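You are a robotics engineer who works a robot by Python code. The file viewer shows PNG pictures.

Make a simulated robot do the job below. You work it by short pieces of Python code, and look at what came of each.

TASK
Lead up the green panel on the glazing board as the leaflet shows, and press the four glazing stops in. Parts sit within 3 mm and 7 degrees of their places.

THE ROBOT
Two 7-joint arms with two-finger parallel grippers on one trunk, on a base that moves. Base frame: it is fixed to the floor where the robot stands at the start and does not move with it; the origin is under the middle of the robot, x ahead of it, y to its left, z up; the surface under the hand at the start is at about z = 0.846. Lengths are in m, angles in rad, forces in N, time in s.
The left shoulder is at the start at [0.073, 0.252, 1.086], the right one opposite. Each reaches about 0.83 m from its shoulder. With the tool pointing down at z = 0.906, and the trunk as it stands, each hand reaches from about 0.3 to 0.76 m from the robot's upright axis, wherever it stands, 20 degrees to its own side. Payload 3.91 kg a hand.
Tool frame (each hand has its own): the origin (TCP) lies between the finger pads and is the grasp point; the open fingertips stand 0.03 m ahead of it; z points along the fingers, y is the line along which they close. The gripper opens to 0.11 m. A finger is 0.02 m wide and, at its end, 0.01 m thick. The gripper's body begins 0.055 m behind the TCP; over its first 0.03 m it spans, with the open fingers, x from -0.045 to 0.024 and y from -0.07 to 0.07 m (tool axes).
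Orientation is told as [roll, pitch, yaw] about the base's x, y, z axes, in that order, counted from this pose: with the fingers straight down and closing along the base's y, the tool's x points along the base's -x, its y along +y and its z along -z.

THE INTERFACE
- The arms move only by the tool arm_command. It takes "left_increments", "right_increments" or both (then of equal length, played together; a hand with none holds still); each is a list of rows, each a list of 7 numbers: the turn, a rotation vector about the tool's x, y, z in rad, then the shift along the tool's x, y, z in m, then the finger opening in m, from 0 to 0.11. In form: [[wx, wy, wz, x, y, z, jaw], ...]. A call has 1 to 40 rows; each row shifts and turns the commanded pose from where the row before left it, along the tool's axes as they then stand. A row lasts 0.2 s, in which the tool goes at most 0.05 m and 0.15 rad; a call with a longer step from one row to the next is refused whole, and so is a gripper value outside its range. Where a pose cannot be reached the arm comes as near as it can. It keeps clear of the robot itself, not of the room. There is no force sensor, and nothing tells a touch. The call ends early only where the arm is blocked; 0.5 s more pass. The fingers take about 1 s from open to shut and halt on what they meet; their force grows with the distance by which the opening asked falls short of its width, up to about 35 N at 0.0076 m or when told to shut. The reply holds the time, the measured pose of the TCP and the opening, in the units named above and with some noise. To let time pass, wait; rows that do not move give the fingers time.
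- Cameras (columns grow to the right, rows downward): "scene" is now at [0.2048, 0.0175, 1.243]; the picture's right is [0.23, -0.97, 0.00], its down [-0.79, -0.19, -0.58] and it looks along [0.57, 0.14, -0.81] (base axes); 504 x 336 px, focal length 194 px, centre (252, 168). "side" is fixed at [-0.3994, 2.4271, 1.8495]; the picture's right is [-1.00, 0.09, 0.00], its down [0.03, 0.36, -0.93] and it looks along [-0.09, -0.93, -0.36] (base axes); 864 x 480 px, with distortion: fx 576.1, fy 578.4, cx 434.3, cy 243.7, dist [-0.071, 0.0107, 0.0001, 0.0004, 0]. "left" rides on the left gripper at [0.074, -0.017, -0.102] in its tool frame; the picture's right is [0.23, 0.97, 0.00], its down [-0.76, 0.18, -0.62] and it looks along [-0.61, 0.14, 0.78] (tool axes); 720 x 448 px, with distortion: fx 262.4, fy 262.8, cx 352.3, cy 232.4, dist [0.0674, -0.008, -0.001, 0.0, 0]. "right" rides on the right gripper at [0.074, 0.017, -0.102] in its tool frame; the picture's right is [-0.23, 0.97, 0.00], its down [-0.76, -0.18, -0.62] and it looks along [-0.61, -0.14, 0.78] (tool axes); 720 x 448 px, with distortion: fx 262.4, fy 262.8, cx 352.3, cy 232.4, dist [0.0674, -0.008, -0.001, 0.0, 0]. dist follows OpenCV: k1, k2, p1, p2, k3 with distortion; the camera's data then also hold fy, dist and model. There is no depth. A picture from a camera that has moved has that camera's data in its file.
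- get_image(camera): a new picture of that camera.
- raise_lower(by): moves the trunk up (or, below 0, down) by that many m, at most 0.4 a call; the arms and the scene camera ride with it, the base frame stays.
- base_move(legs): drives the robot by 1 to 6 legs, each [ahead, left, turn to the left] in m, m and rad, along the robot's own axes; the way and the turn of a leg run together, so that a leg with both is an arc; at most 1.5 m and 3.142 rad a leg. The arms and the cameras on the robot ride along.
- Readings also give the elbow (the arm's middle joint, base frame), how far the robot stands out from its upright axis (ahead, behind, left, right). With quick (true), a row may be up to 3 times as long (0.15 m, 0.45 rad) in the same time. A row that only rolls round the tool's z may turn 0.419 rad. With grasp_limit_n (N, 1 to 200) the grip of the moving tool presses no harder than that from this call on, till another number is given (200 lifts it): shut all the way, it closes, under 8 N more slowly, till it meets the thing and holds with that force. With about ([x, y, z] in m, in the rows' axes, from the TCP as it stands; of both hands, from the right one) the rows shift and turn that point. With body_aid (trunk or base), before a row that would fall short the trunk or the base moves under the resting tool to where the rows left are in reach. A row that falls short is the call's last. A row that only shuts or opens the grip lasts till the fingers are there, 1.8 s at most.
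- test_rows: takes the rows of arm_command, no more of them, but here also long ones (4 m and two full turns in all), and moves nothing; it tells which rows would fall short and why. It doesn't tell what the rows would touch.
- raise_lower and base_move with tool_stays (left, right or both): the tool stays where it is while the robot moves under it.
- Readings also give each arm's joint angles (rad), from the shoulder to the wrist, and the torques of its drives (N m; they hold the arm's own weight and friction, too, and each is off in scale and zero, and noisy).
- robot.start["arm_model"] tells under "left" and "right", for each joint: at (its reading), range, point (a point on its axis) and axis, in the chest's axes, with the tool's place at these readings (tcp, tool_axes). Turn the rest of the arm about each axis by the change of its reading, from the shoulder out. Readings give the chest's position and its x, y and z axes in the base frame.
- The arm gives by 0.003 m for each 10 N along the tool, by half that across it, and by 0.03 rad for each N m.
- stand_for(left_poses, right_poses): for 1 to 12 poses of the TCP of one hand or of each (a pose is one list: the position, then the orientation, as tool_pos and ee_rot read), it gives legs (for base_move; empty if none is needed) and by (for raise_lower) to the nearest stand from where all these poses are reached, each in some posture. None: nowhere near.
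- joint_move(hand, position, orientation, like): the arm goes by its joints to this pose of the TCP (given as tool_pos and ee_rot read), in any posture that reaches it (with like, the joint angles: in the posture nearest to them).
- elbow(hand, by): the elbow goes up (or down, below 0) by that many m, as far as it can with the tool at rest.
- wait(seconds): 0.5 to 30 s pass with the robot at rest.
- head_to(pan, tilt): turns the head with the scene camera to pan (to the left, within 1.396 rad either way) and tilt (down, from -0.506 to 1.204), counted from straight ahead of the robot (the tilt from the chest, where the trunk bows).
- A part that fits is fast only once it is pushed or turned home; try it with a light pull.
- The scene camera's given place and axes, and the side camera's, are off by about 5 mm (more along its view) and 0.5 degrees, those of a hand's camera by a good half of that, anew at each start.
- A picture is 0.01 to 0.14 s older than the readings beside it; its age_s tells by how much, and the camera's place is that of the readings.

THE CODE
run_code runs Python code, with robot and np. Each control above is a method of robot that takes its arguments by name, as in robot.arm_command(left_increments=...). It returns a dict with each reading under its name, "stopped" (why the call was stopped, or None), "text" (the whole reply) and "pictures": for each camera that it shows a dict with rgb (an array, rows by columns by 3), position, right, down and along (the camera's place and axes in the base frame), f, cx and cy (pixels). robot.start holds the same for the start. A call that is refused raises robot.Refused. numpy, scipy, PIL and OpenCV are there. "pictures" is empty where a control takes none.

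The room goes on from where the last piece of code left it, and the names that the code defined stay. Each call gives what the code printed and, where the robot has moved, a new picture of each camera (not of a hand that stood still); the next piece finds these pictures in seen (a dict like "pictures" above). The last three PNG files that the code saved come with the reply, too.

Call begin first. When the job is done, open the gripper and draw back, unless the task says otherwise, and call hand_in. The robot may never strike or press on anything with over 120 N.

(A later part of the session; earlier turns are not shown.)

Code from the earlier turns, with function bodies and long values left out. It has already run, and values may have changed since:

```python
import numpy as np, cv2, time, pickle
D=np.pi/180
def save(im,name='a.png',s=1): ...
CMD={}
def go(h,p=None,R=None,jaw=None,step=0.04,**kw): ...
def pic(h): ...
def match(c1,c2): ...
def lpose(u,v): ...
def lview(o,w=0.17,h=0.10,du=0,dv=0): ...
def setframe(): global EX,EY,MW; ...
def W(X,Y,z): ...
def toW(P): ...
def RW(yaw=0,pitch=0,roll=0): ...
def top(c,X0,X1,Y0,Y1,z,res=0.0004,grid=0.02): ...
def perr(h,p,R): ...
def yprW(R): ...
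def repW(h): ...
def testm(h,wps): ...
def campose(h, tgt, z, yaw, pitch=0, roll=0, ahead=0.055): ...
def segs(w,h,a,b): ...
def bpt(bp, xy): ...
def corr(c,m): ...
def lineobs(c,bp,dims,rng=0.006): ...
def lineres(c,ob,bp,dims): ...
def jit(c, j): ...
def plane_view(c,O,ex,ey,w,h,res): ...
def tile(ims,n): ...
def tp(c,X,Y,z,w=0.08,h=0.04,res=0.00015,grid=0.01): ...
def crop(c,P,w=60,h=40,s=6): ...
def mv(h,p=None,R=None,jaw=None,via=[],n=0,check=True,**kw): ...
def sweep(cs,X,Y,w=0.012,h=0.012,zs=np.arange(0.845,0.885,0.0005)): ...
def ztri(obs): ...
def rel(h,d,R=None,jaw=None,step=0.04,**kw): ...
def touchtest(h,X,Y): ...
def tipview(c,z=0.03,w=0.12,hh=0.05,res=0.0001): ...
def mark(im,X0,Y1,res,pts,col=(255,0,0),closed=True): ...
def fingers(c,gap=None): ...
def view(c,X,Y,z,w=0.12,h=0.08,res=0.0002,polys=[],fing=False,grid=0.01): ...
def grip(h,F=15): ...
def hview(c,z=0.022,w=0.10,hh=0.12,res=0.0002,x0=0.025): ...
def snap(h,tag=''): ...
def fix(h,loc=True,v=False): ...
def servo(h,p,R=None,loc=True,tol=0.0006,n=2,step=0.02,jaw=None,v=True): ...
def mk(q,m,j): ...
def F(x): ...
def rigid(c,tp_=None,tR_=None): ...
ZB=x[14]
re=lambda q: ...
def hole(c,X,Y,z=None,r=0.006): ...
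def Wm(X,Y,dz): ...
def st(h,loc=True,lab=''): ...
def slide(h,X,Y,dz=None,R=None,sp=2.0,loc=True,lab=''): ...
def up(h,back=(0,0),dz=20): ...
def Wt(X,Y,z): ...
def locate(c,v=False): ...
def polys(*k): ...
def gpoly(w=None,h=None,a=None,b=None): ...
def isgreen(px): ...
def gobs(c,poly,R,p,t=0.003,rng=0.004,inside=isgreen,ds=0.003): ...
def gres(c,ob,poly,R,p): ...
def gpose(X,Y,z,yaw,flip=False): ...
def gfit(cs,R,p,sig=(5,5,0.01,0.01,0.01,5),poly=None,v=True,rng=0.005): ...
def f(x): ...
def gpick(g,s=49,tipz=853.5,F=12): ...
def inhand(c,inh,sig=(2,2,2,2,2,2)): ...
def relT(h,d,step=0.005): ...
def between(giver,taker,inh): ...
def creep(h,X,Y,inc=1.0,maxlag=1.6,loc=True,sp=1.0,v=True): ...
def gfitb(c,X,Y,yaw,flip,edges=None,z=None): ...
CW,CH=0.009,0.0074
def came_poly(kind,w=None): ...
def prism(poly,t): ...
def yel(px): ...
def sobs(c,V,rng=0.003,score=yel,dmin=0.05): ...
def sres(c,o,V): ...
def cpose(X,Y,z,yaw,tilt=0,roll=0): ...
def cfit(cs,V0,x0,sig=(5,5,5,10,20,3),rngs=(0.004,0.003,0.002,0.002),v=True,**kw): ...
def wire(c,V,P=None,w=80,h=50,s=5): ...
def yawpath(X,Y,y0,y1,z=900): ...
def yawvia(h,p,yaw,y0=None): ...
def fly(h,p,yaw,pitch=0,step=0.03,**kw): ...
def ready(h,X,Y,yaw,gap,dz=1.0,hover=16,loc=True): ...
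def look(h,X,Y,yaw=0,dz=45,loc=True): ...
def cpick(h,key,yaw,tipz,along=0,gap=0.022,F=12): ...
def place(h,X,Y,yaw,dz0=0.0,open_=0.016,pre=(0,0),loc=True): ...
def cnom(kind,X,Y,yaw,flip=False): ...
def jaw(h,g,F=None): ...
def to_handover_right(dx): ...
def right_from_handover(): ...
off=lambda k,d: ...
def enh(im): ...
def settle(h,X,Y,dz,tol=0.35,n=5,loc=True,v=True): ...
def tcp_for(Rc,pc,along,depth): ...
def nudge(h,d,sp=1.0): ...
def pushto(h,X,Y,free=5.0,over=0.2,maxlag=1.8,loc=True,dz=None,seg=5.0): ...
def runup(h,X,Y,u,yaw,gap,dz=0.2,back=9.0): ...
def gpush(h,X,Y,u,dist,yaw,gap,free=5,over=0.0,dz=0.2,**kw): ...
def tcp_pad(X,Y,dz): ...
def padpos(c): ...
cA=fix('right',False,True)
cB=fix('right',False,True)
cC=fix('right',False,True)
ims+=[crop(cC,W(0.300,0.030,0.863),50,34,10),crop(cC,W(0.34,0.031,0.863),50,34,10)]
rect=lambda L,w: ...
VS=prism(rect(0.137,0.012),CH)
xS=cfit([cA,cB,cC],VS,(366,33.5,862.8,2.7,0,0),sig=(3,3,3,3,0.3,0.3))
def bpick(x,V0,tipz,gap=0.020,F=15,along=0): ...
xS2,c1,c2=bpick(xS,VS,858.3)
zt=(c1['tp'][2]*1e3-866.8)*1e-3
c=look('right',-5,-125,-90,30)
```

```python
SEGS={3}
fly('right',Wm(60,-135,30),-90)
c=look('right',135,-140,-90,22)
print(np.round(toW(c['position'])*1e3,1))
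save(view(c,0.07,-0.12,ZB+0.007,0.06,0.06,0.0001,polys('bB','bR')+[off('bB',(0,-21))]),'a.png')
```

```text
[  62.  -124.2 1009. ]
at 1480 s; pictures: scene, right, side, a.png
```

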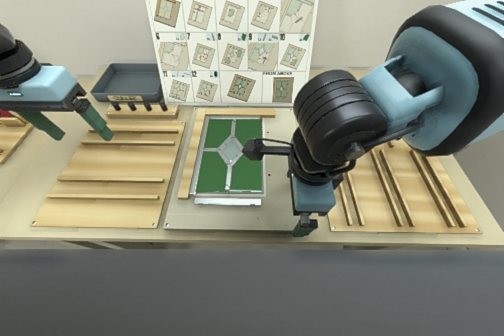

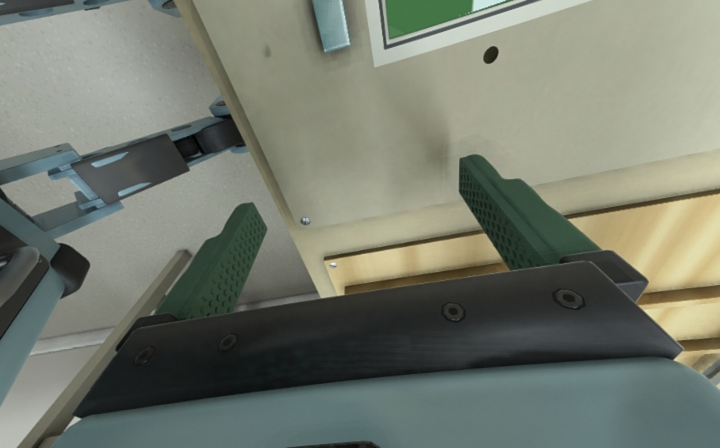

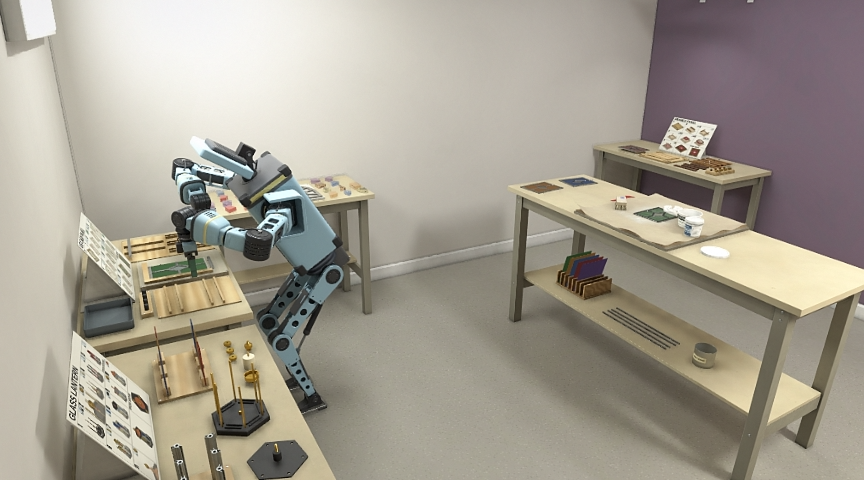

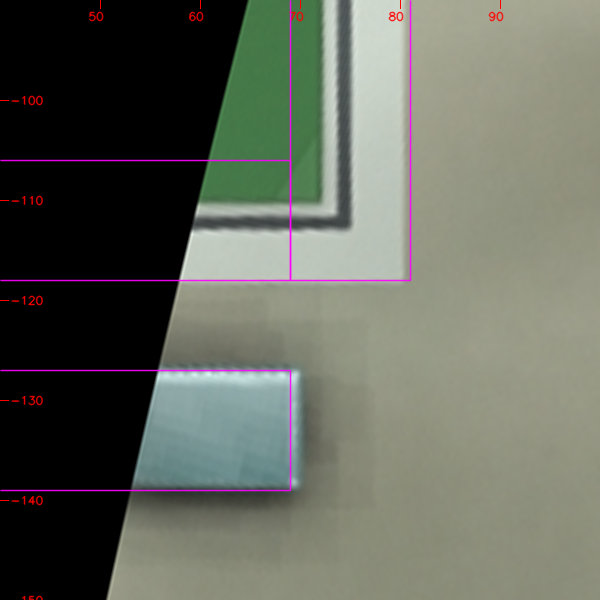

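```python
c=gpush('right',80.2,-142,(-1,0),1.0,-90,0.008,free=3,dz=0.8)
c=look('right',135,-140,-90,22)
a=view(c,0.07,-0.12,ZB+0.007,0.05,0.06,0.0001,polys('bB','bR')+[off('bB',(0,-21))])
fly('right',Wm(60,-135,30),-90)
c=look('right',-5,-135,-90,24)
b=view(c,-0.06,-0.12,ZB+0.007,0.05,0.06,0.0001,polys('bB','bL')+[off('bB',(0,-21))])
save(tile([b,a],2),'a.png')
```

```text
ready right tip (88.9 -141.1 0.5) lag (-0.3 0.9 -0.6) ypr [-89.8   0.1   0.3] gap 9.8
runup (83.4,-142.4,0.3) cmd z -0.3
push (82.0,-142.6,1.0)-0.2 2.1/0.3 1.2/0.4 1.2/1.2 0.3/1.2 0.3/1.6 -1.3/0.4 end (77.9,-142.5,2.2)
at 1501 s; pictures: scene, right, side, a.png
```

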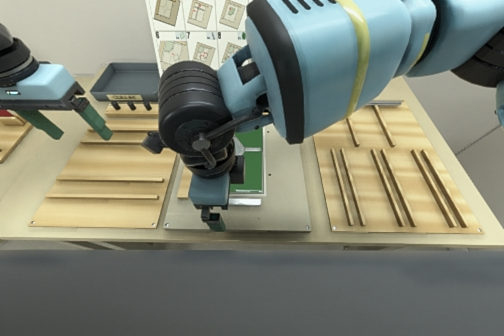

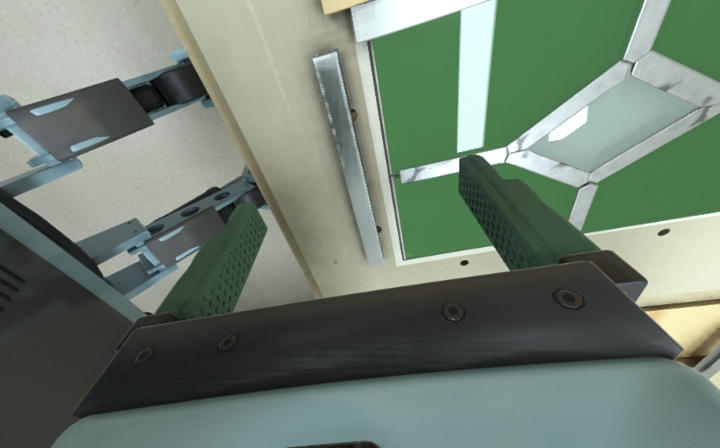

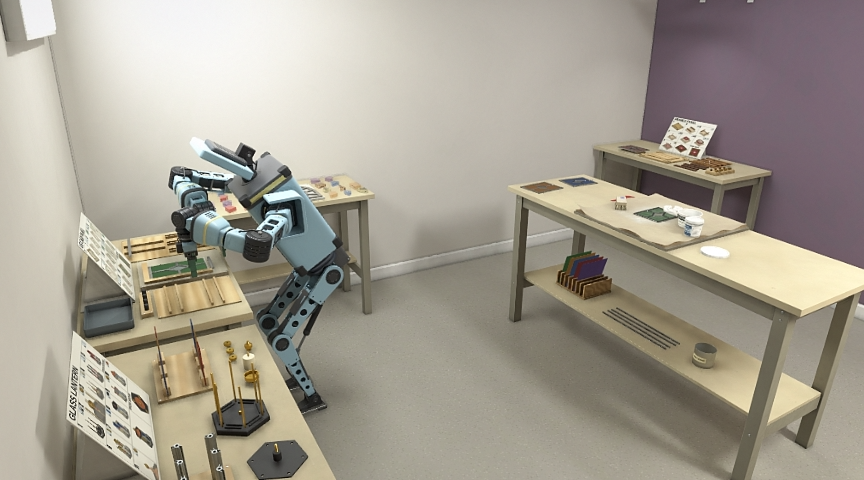

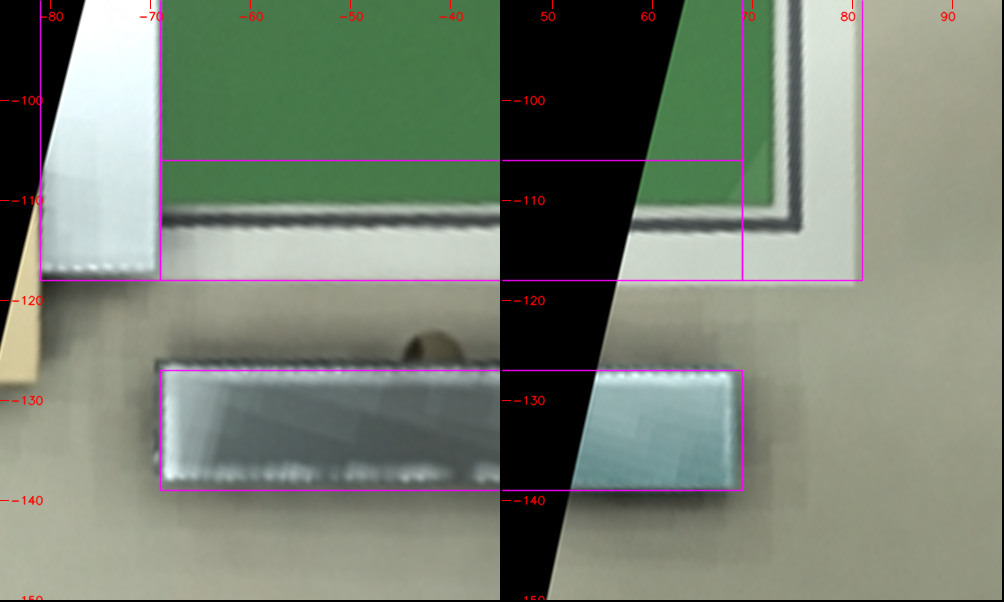

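```python
fly('right',Wm(5,-150,30),-135)
runup('right',0,-148.6,(0,1),-180,0.07,dz=0.8)
c,u=pushto('right',0,-137.5,free=4,over=0.0,dz=1.0)
save(view(c,0.0,-0.115,ZB+0.007,0.18,0.06,0.00018,polys('bB','bL','vB')),'a.png')
```

```text
ready right tip (0.9 -158.0 0.9) lag (0.9 -0.4 -0.2) ypr [-179.8   -0.    -0. ] gap 69.7
runup (0.5,-153.0,-0.4) cmd z -0.3
push (1.6,-146.4,-0.6)0.4 (0.1,-141.9,-0.6)0.4 3.3/-0.1 2.3/-0.1 0.5/-1.0 0.5/-0.5 1.1/0.4 0.6/0.7 -0.7/-0.2 end (0.4,-136.8,1.5)
at 1518 s; pictures: scene, right, side, a.png
```

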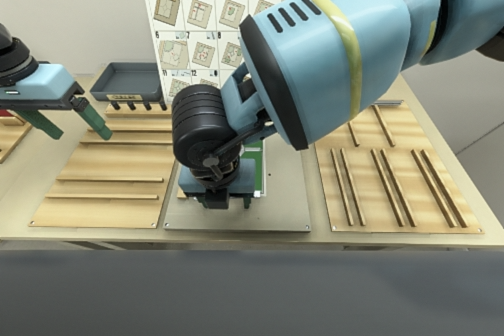

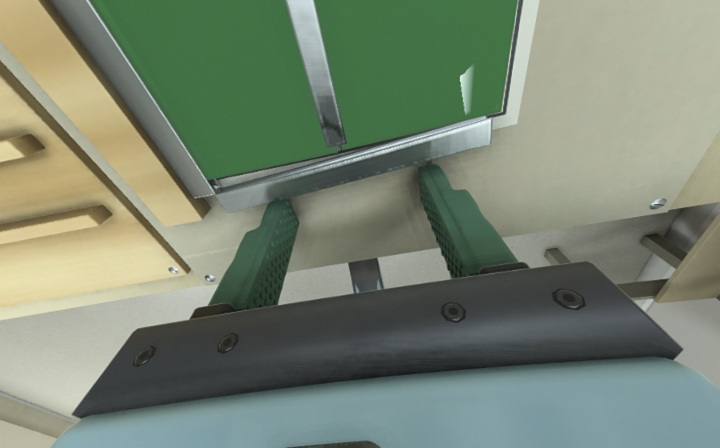

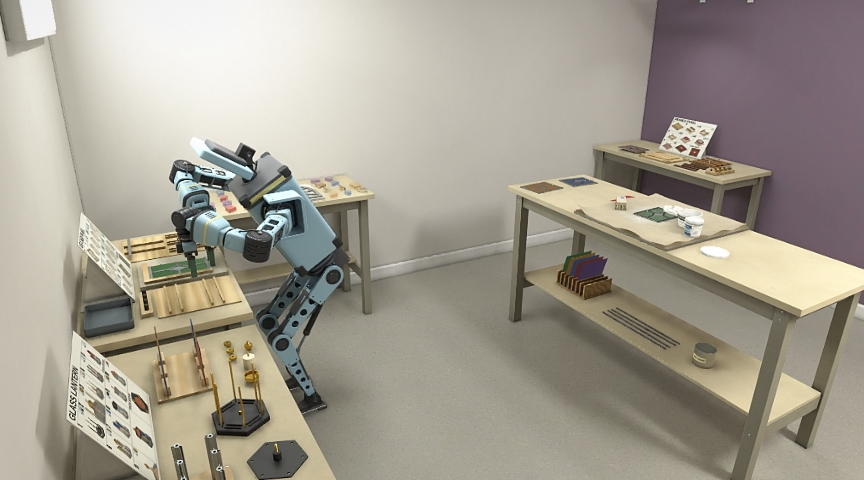

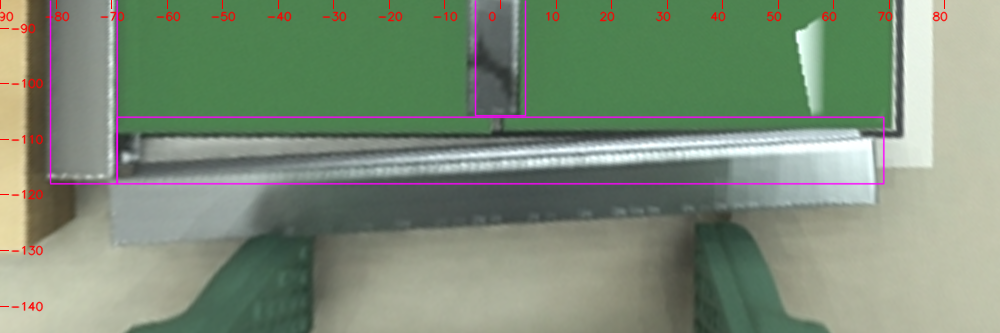

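```python
up('right',(0,-4),22)
fly('right',Wm(-1.3,-119.4,18),-177)
c=servo('right',Wm(-1.3,-119.4,11),RW(-177),n=1)
im0=view(c,0.0,-0.115,ZB+0.007,0.18,0.05,0.00018,polys('bB','bL','vB'))
for z in (8.0,7.0,6.2,5.6):
    go('right',Wm(-1.3,-119.4,z),step=0.002,v=False); c=st('right',lab='z%.1f'%z)
im1=view(c,0.0,-0.115,ZB+0.007,0.18,0.05,0.00018,polys('bB','bL','vB'))
nudge('right',[2.3,-0.5],0.6); c=st('right')
im2=view(c,0.0,-0.115,ZB+0.007,0.18,0.05,0.00018,polys('bB','bL','vB'))
save(tile([im0,im1,im2],1),'a.png')
```

```text
right servo [  -1.5 -120.2  899.6] [-177.1    0.1   -0.1] err [-0.2 -0.8  0.1] it 1 gap 69.7
z8.0 right tip (-1.3 -120.6 7.7) lag (-0.0 -1.2 -0.3) ypr [-177.1    0.    -0.1] gap 69.7
z7.0 right tip (-0.9 -120.3 7.1) lag (0.4 -0.9 0.1) ypr [-177.1    0.1   -0.1] gap 69.7
z6.2 right tip (-0.9 -120.4 7.1) lag (0.4 -1.0 0.9) ypr [-177.1    0.1   -0.1] gap 69.7
z5.6 right tip (-1.0 -120.4 7.0) lag (0.3 -1.0 1.4) ypr [-177.1    0.1   -0. ] gap 69.7
 right tip (0.3 -120.6 7.1) lag (-0.7 -0.7 1.5) ypr [-177.     0.1   -0.1] gap 69.7
at 1524 s; pictures: scene, right, side, a.png
```

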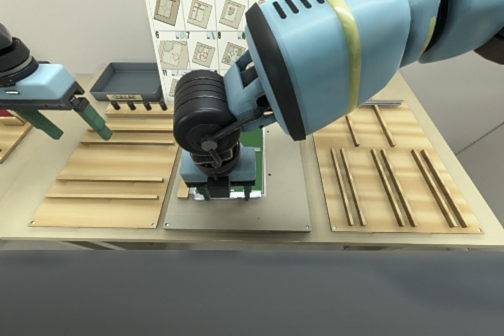

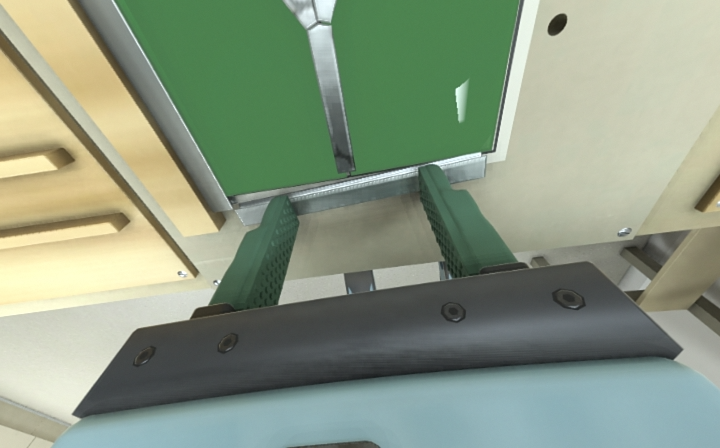

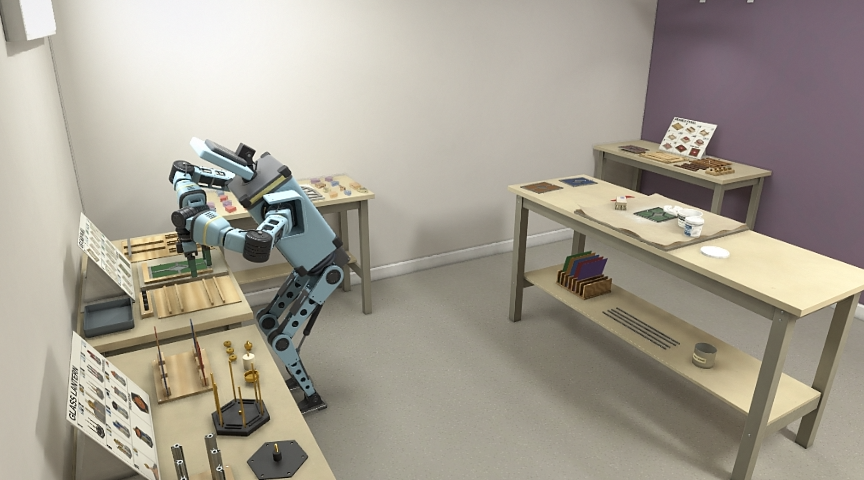

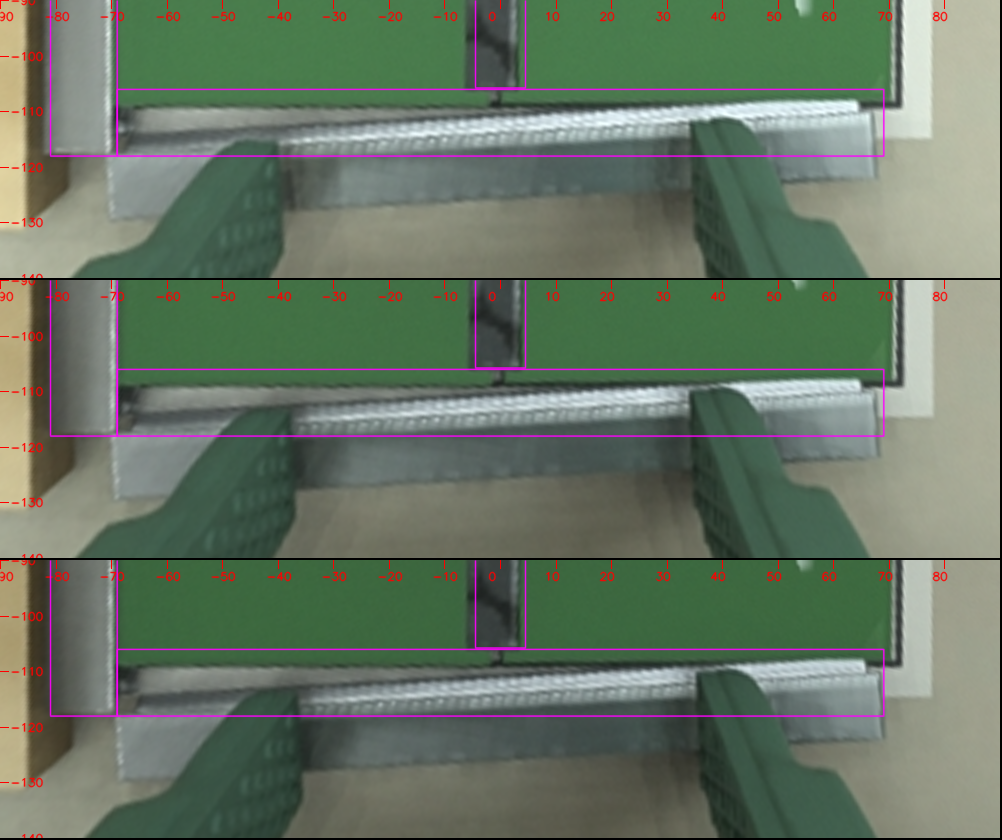

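```python
nudge('right',[1.3,0],0.6); c=st('right')
im0=view(c,0.0,-0.115,ZB+0.007,0.18,0.05,0.00018,polys('bB','bL','vB'))
go('right',CMD['right'][0],RW(-180),step=0.001,rstep=0.01,v=False); c=st('right')
im1=view(c,0.0,-0.115,ZB+0.007,0.18,0.05,0.00018,polys('bB','bL','vB'))
save(tile([im0,im1],1),'a.png')
save(view(c,-0.068,-0.117,ZB+0.007,0.04,0.03,0.00005,polys('bB','bL')),'b.png')
```

```text
right tip (1.7 -120.9 7.1) lag (-0.6 -1.0 1.5) ypr [-177.     0.1   -0. ] gap 69.7
 right tip (2.3 -120.1 7.1) lag (-0.0 -0.2 1.5) ypr [-180.     0.2    0. ] gap 69.6
at 1526 s; pictures: scene, right, side, a.png, b.png
```

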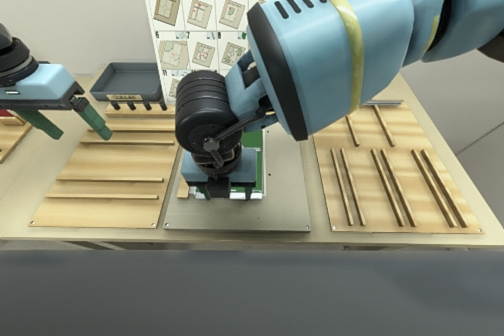

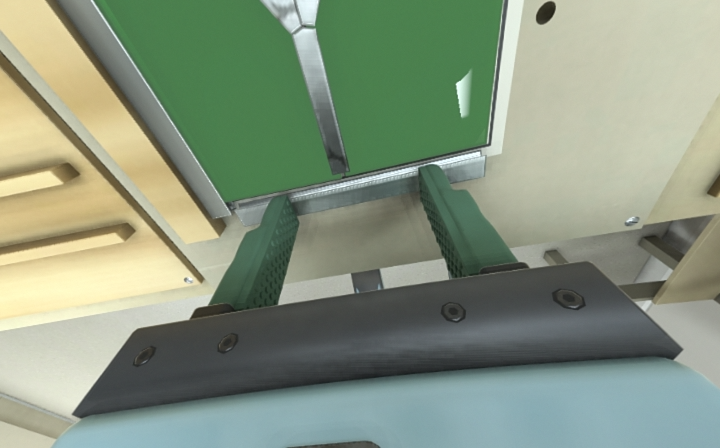

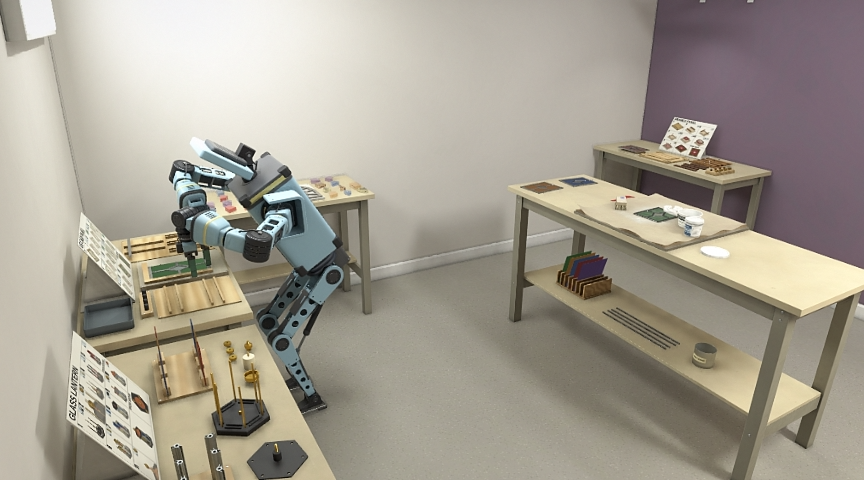

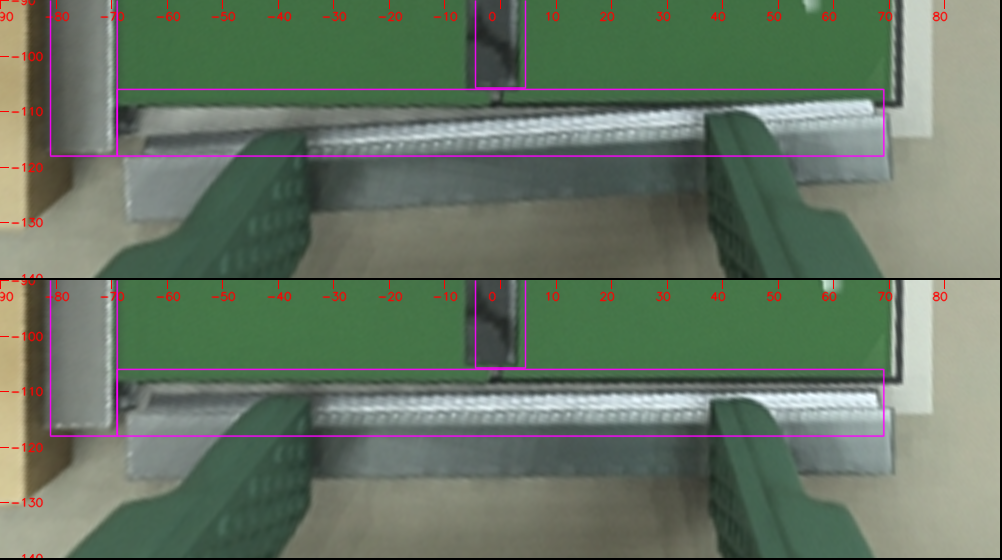

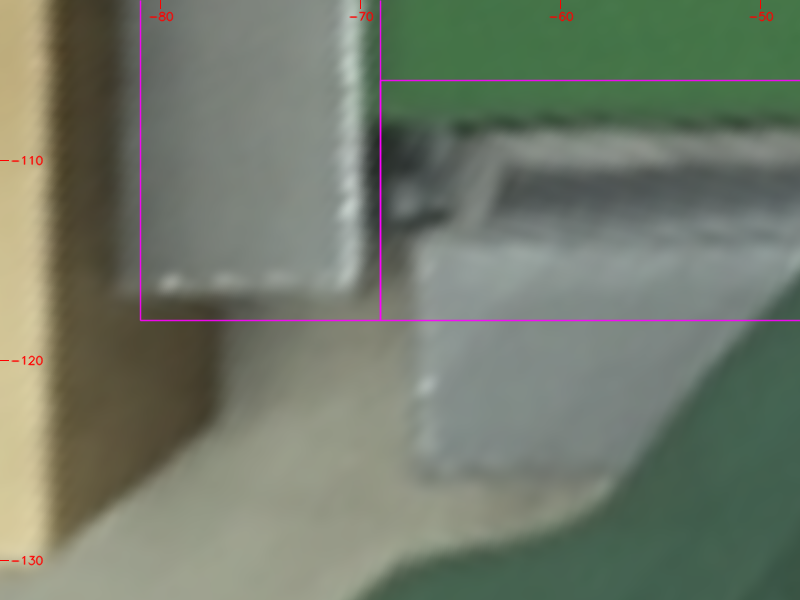

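```python
nudge('right',[-2.0,0],0.6); c=st('right')
im0=view(c,0.0,-0.115,ZB+0.007,0.18,0.05,0.00018,polys('bB','bL','vB'))
save(view(c,-0.068,-0.117,ZB+0.007,0.04,0.03,0.00005,polys('bB','bL')),'b.png')
save(im0,'a.png')
```

```text
right tip (1.7 -120.8 6.5) lag (1.4 -0.9 0.9) ypr [-180.1    0.2    0.1] gap 69.6
at 1527 s; pictures: scene, side, b.png, a.png
```

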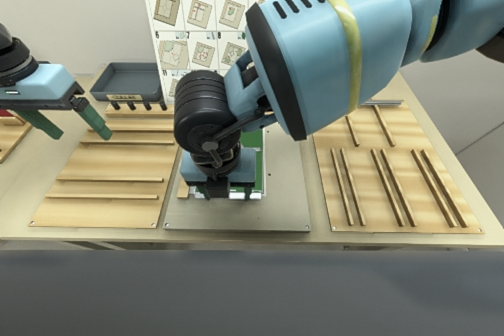

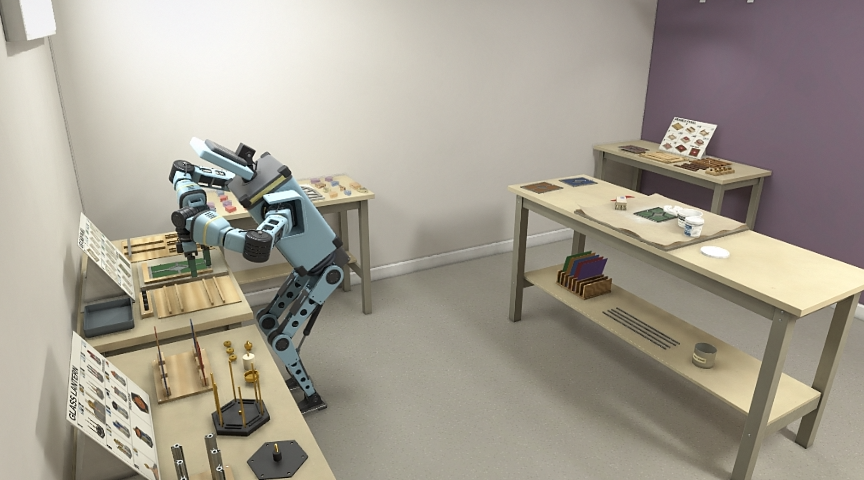

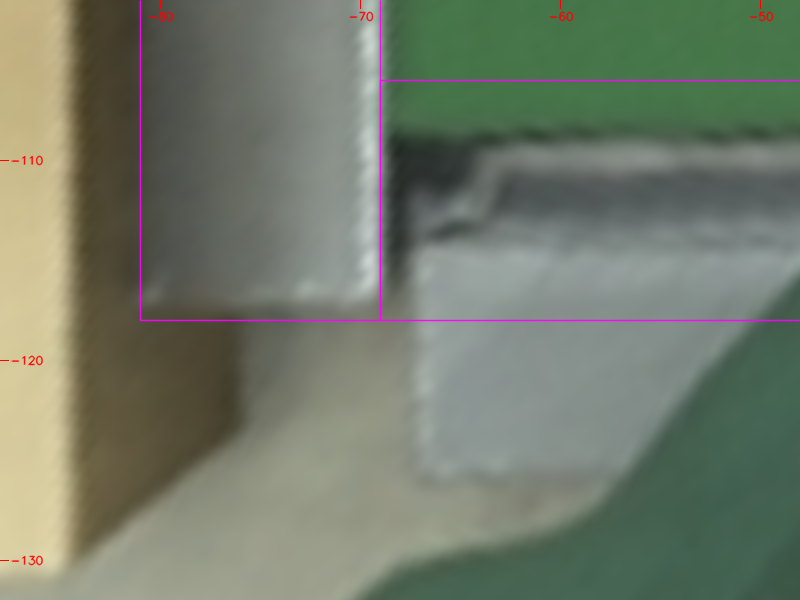

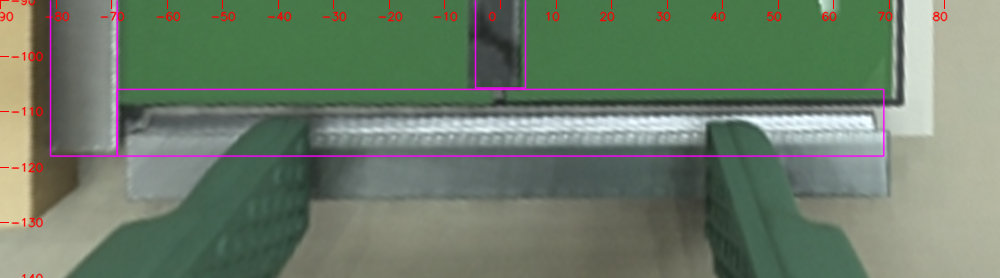

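```python
nudge('right',[-0.8,0],0.4); rel('right',(0,0,18),step=0.004)
c=fix('right'); im0=view(c,0.0,-0.115,ZB+0.007,0.18,0.05,0.00018,polys('bB','bL','vB'))
HFREE={0,1,2,3}
runup('right',0,-136.0,(0,1),-180,0.10,dz=0.8)
c,u=pushto('right',0,-131.0,free=3,over=0.0,dz=1.0)
im1=view(c,0.0,-0.115,ZB+0.007,0.18,0.05,0.00018,polys('bB','bL','vB'))
save(tile([im0,im1],1),'a.png')
```

```text
ready right tip (-0.2 -145.9 1.0) lag (-0.2 -0.9 -0.1) ypr [-180.1    0.    -0. ] gap 99.7
runup (-0.2,-139.5,-0.2) cmd z -0.1
push (-0.4,-134.9,-0.2)0.9 3.2/0.4 1.7/-0.1 0.8/0.0 0.2/0.0 end (0.6,-131.2,0.2)
at 1538 s; pictures: scene, right, side, a.png
```

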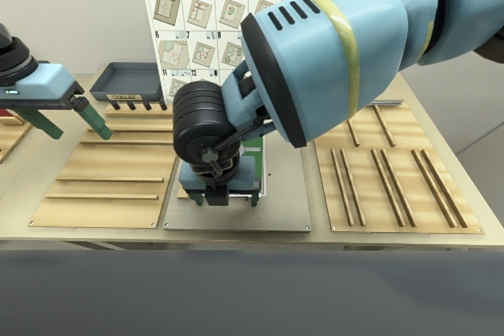

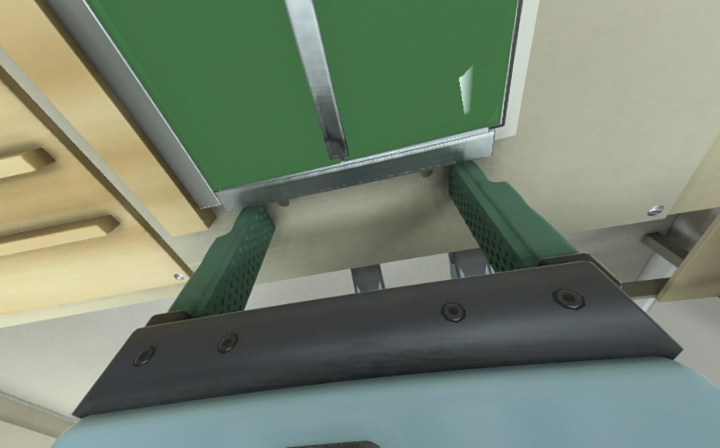

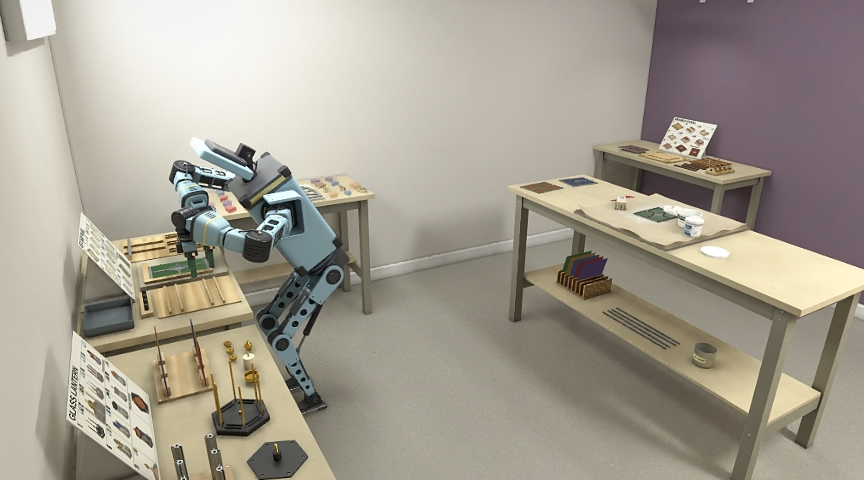

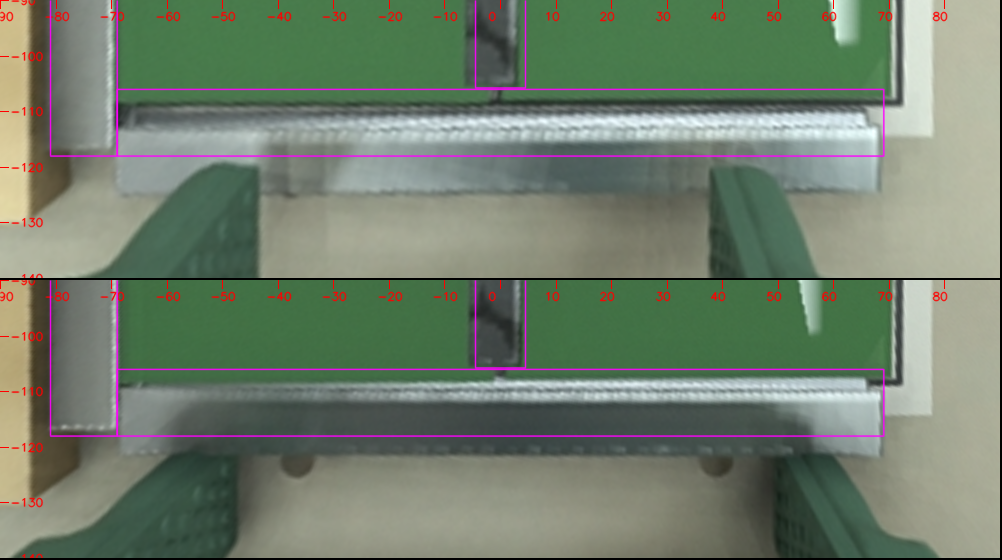

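```python
c,u=pushto('right',0,-129.3,free=3,over=0.0,dz=1.0)
im0=view(c,0.0,-0.115,ZB+0.007,0.18,0.05,0.00018,polys('bB','bL','vB'))
c,u=pushto('right',0,-127.9,free=3,over=0.0,dz=1.0)
im1=view(c,0.0,-0.115,ZB+0.007,0.18,0.05,0.00018,polys('bB','bL','vB'))
up('right',(0,-4),22)
c=look('right',0,-150,-180,22)
im2=view(c,0.0,-0.115,ZB+0.007,0.18,0.05,0.00018,polys('bB','bL','vB'))
save(tile([im0,im1,im2],1),'a.png')
c=look('right',20,-50,-180,50)
save(view(c,0.0,-0.045,ZB+0.007,0.19,0.18,0.0002,polys('bB','bL','vB','hR','hL','dBR','dBL','dTR','dTL')),'b.png')
```

```text
push (0.6,-131.2,0.2)0.8 0.5/-0.3 0.5/0.1 -0.1/-0.2 end (-0.4,-129.2,0.8)
push (-0.3,-129.1,0.7)0.5 1.2/0.8 0.8/1.3 -1.3/-0.2 end (-0.8,-126.6,1.1)
at 1545 s; pictures: scene, right, side, a.png, b.png
```

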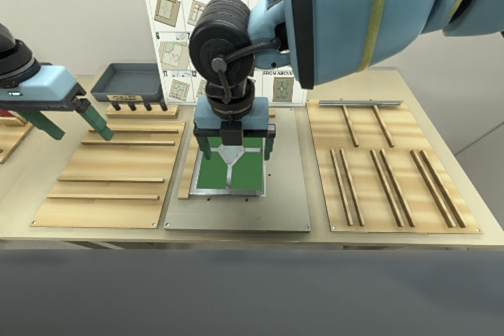

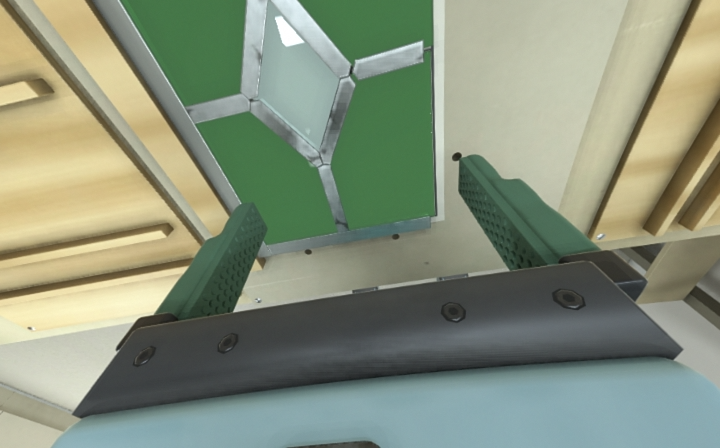

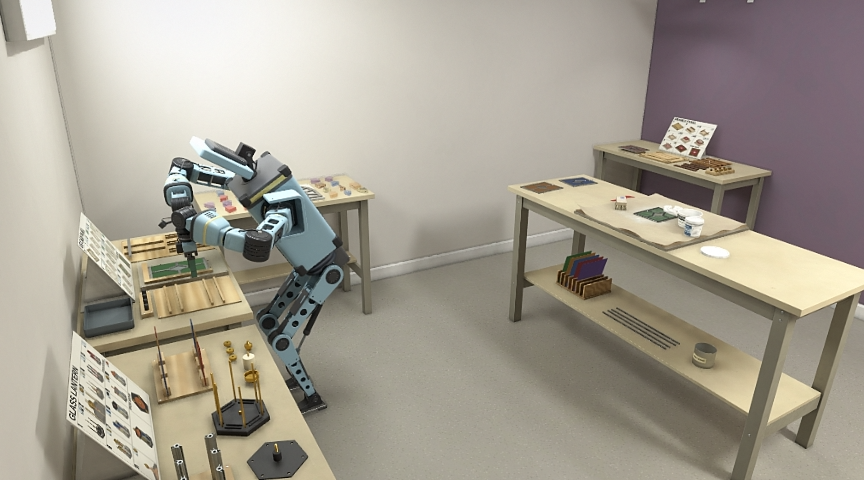

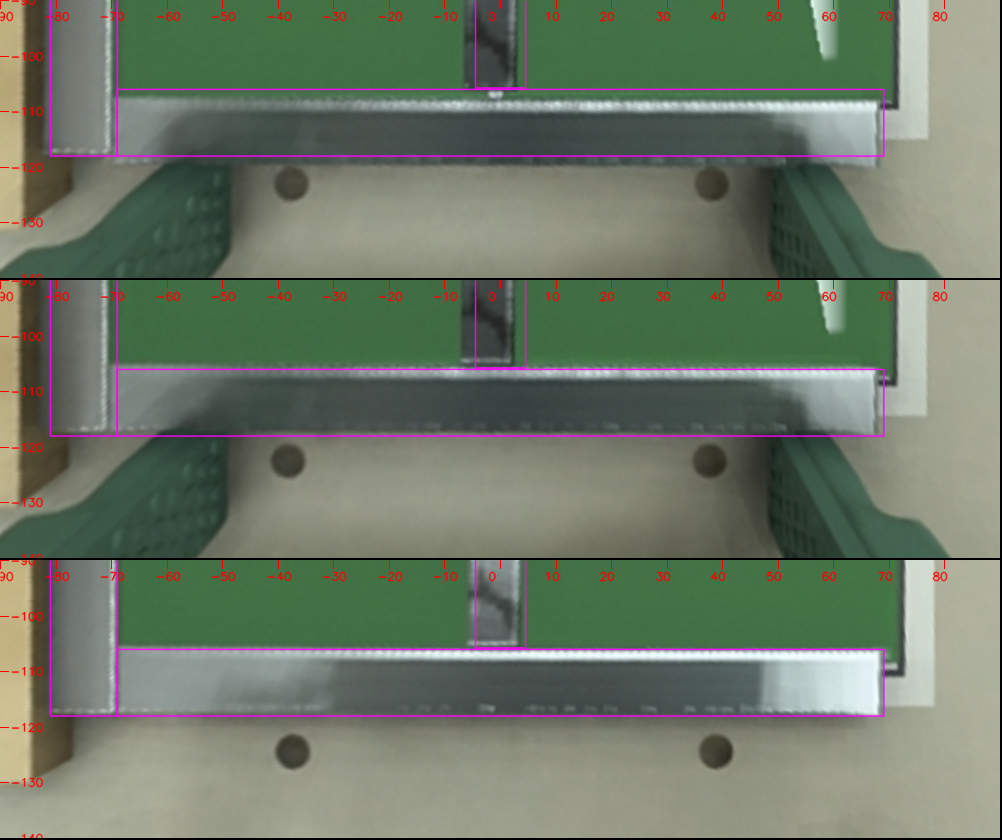

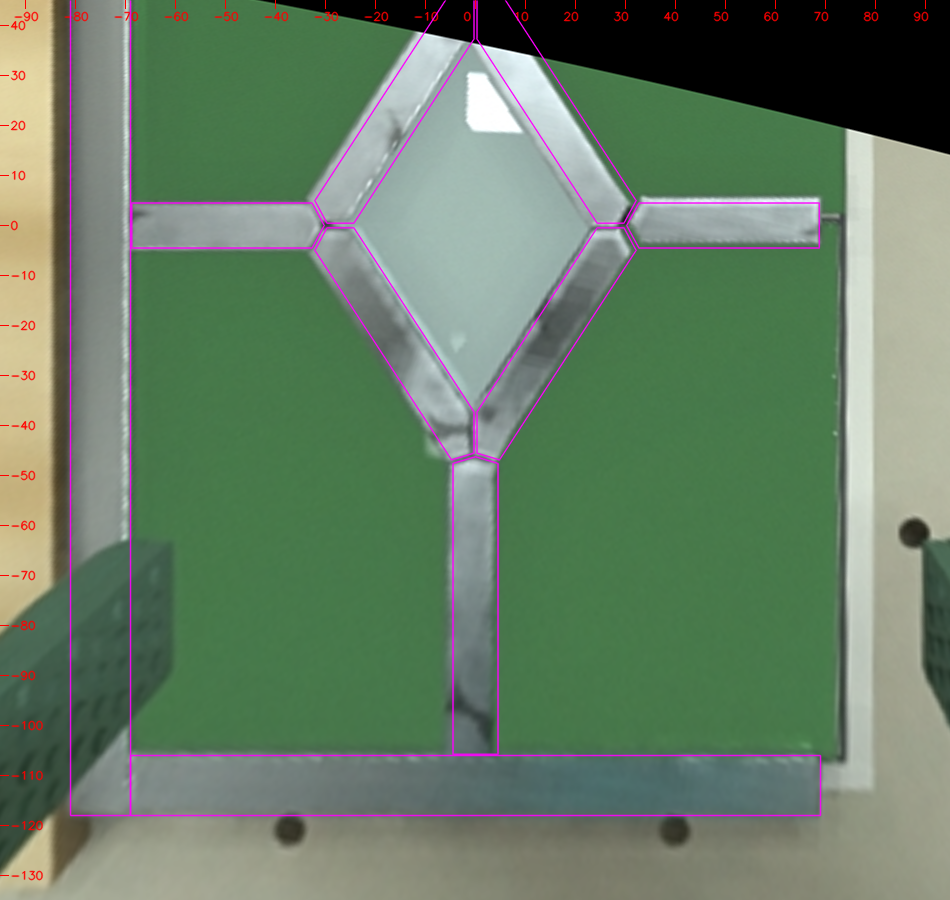

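```python
fly('right',W(0.20,-0.02,0.97),-135); jaw('right',0.04)
fly('right',Wt(361,120,935),-90); cA=fix('right',False,True)
fly('right',Wt(330,165,930),-90); cB=fix('right',False,True)
fly('right',Wt(400,170,915),-90); cC=fix('right',False,True)
VL=prism(rect(0.235,0.012),CH)
xL=cfit([cA,cB,cC],VL,(361,181,863.2,0,0,0),sig=(4,5,1,4,0.1,0.1),rngs=(0.005,0.004,0.003,0.002))
def outl(x,V): 
    R,p=cpose(*x); return np.array([toW(q)[:2] for q in (V@R.T+p)[:4]])
save(tile([view(c,0.361,0.181,0.8668,0.27,0.05,0.00025,[outl(xL,VL)]) for c in (cA,cB,cC)],1),'a.png')
```

```text
right true [361.5 120.3 964.1] [-90.1   0.2  -0.3] err [ 0.5  0.3 -0.9] gap 39.7
right true [331.9 164.5 959.2] [-89.8   0.   -0.4] err [ 1.9 -0.5 -0.8] gap 39.7
right true [400.6 172.  947.7] [-89.8  -0.    0.2] err [0.6 2.  2.7] gap 39.7
[357.4 180.1 865.7   0.    0.    0.2] [143, 194, 162] rms 0.18 mean 0.08
at 1555 s; pictures: scene, right, side, a.png
```

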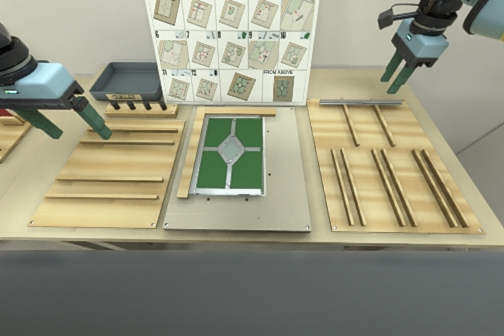

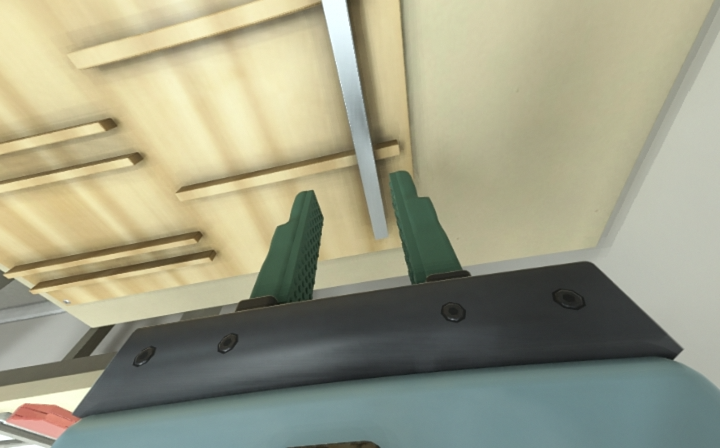

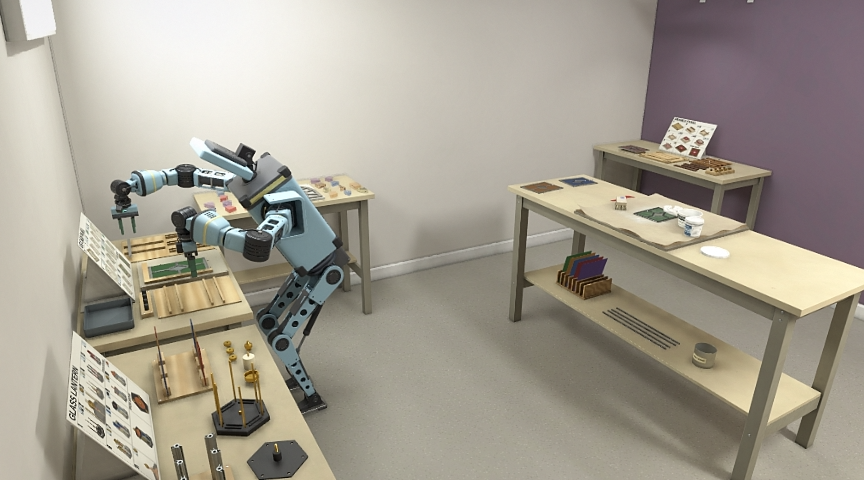

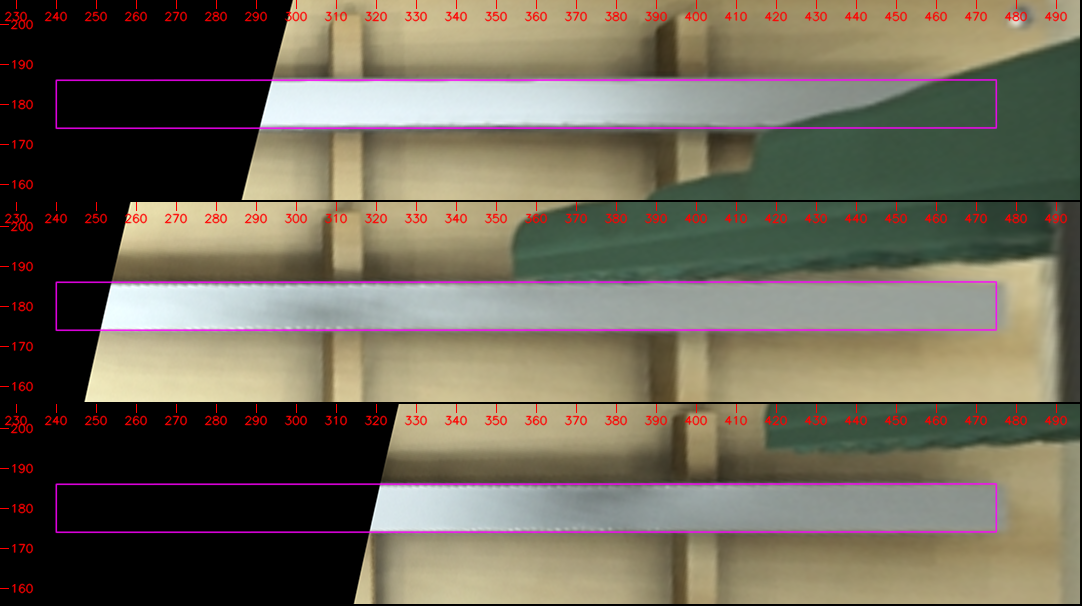

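```python
xL=np.array([360.0,180.2,863.4,0,0,0])
def bpick(x,V0,tipz,gap=0.020,F=15,along=0):
    h='right'; yaw=-90+x[3]; u=np.array([np.cos(x[3]*D),np.sin(x[3]*D)]); X,Y=x[:2]+along*u
    fly(h,Wt(X,Y,888),yaw); jaw(h,gap)
    c=servo(h,Wt(X,Y,x[2]+12),RW(yaw),loc=False,n=1)
    x=cfit([c],V0,x,sig=(0.01,1.5,0.01,0.5,0.01,0.01),rngs=(0.003,0.002)); X,Y=x[:2]+along*u
    CMD[h]=(c['tp'],CMD[h][1]); go(h,Wt(X,Y,tipz),step=0.005,v=False); fix(h,False,True)
    grip(h,F); c1=fix(h,False,True)
    rel(h,(0,0,25),step=0.006); c2=fix(h,False,True)
    return x,c1,c2
xL2,c1,c2=bpick(xL,VL,858.3,gap=0.022,F=22)
zt=(c1['tp'][2]*1e3-866.8)*1e-3; print(zt)
save(tile([hview(c1,zt,0.06,0.17,0.0002,0.0),hview(c2,zt,0.06,0.17,0.0002,0.0)],2))
```

```text
right servo [360.8 181.1 904.8] [-90.3  -0.1   0.3] err [ 0.8  0.9 -0.6] it 1 gap 21.9
[360.  180.8 863.4  -0.   -0.    0. ] [145] rms 0.11 mean 0.04
right true [358.9 180.2 887.9] [-90.4  -0.    0.2] err [-1.1 -0.6 -0.4] gap 21.9
grip gap 11.3 None
right true [358.8 180.2 888.1] [-90.3  -0.    0.3] err [-1.2 -0.6 -0.2] gap 11.3
right true [359.7 181.1 912.7] [-90.3  -0.1   0.2] err [-0.3  0.4 -0.6] gap 11.3
0.021271164772472505
at 1562 s; pictures: scene, right, side, a.png
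```

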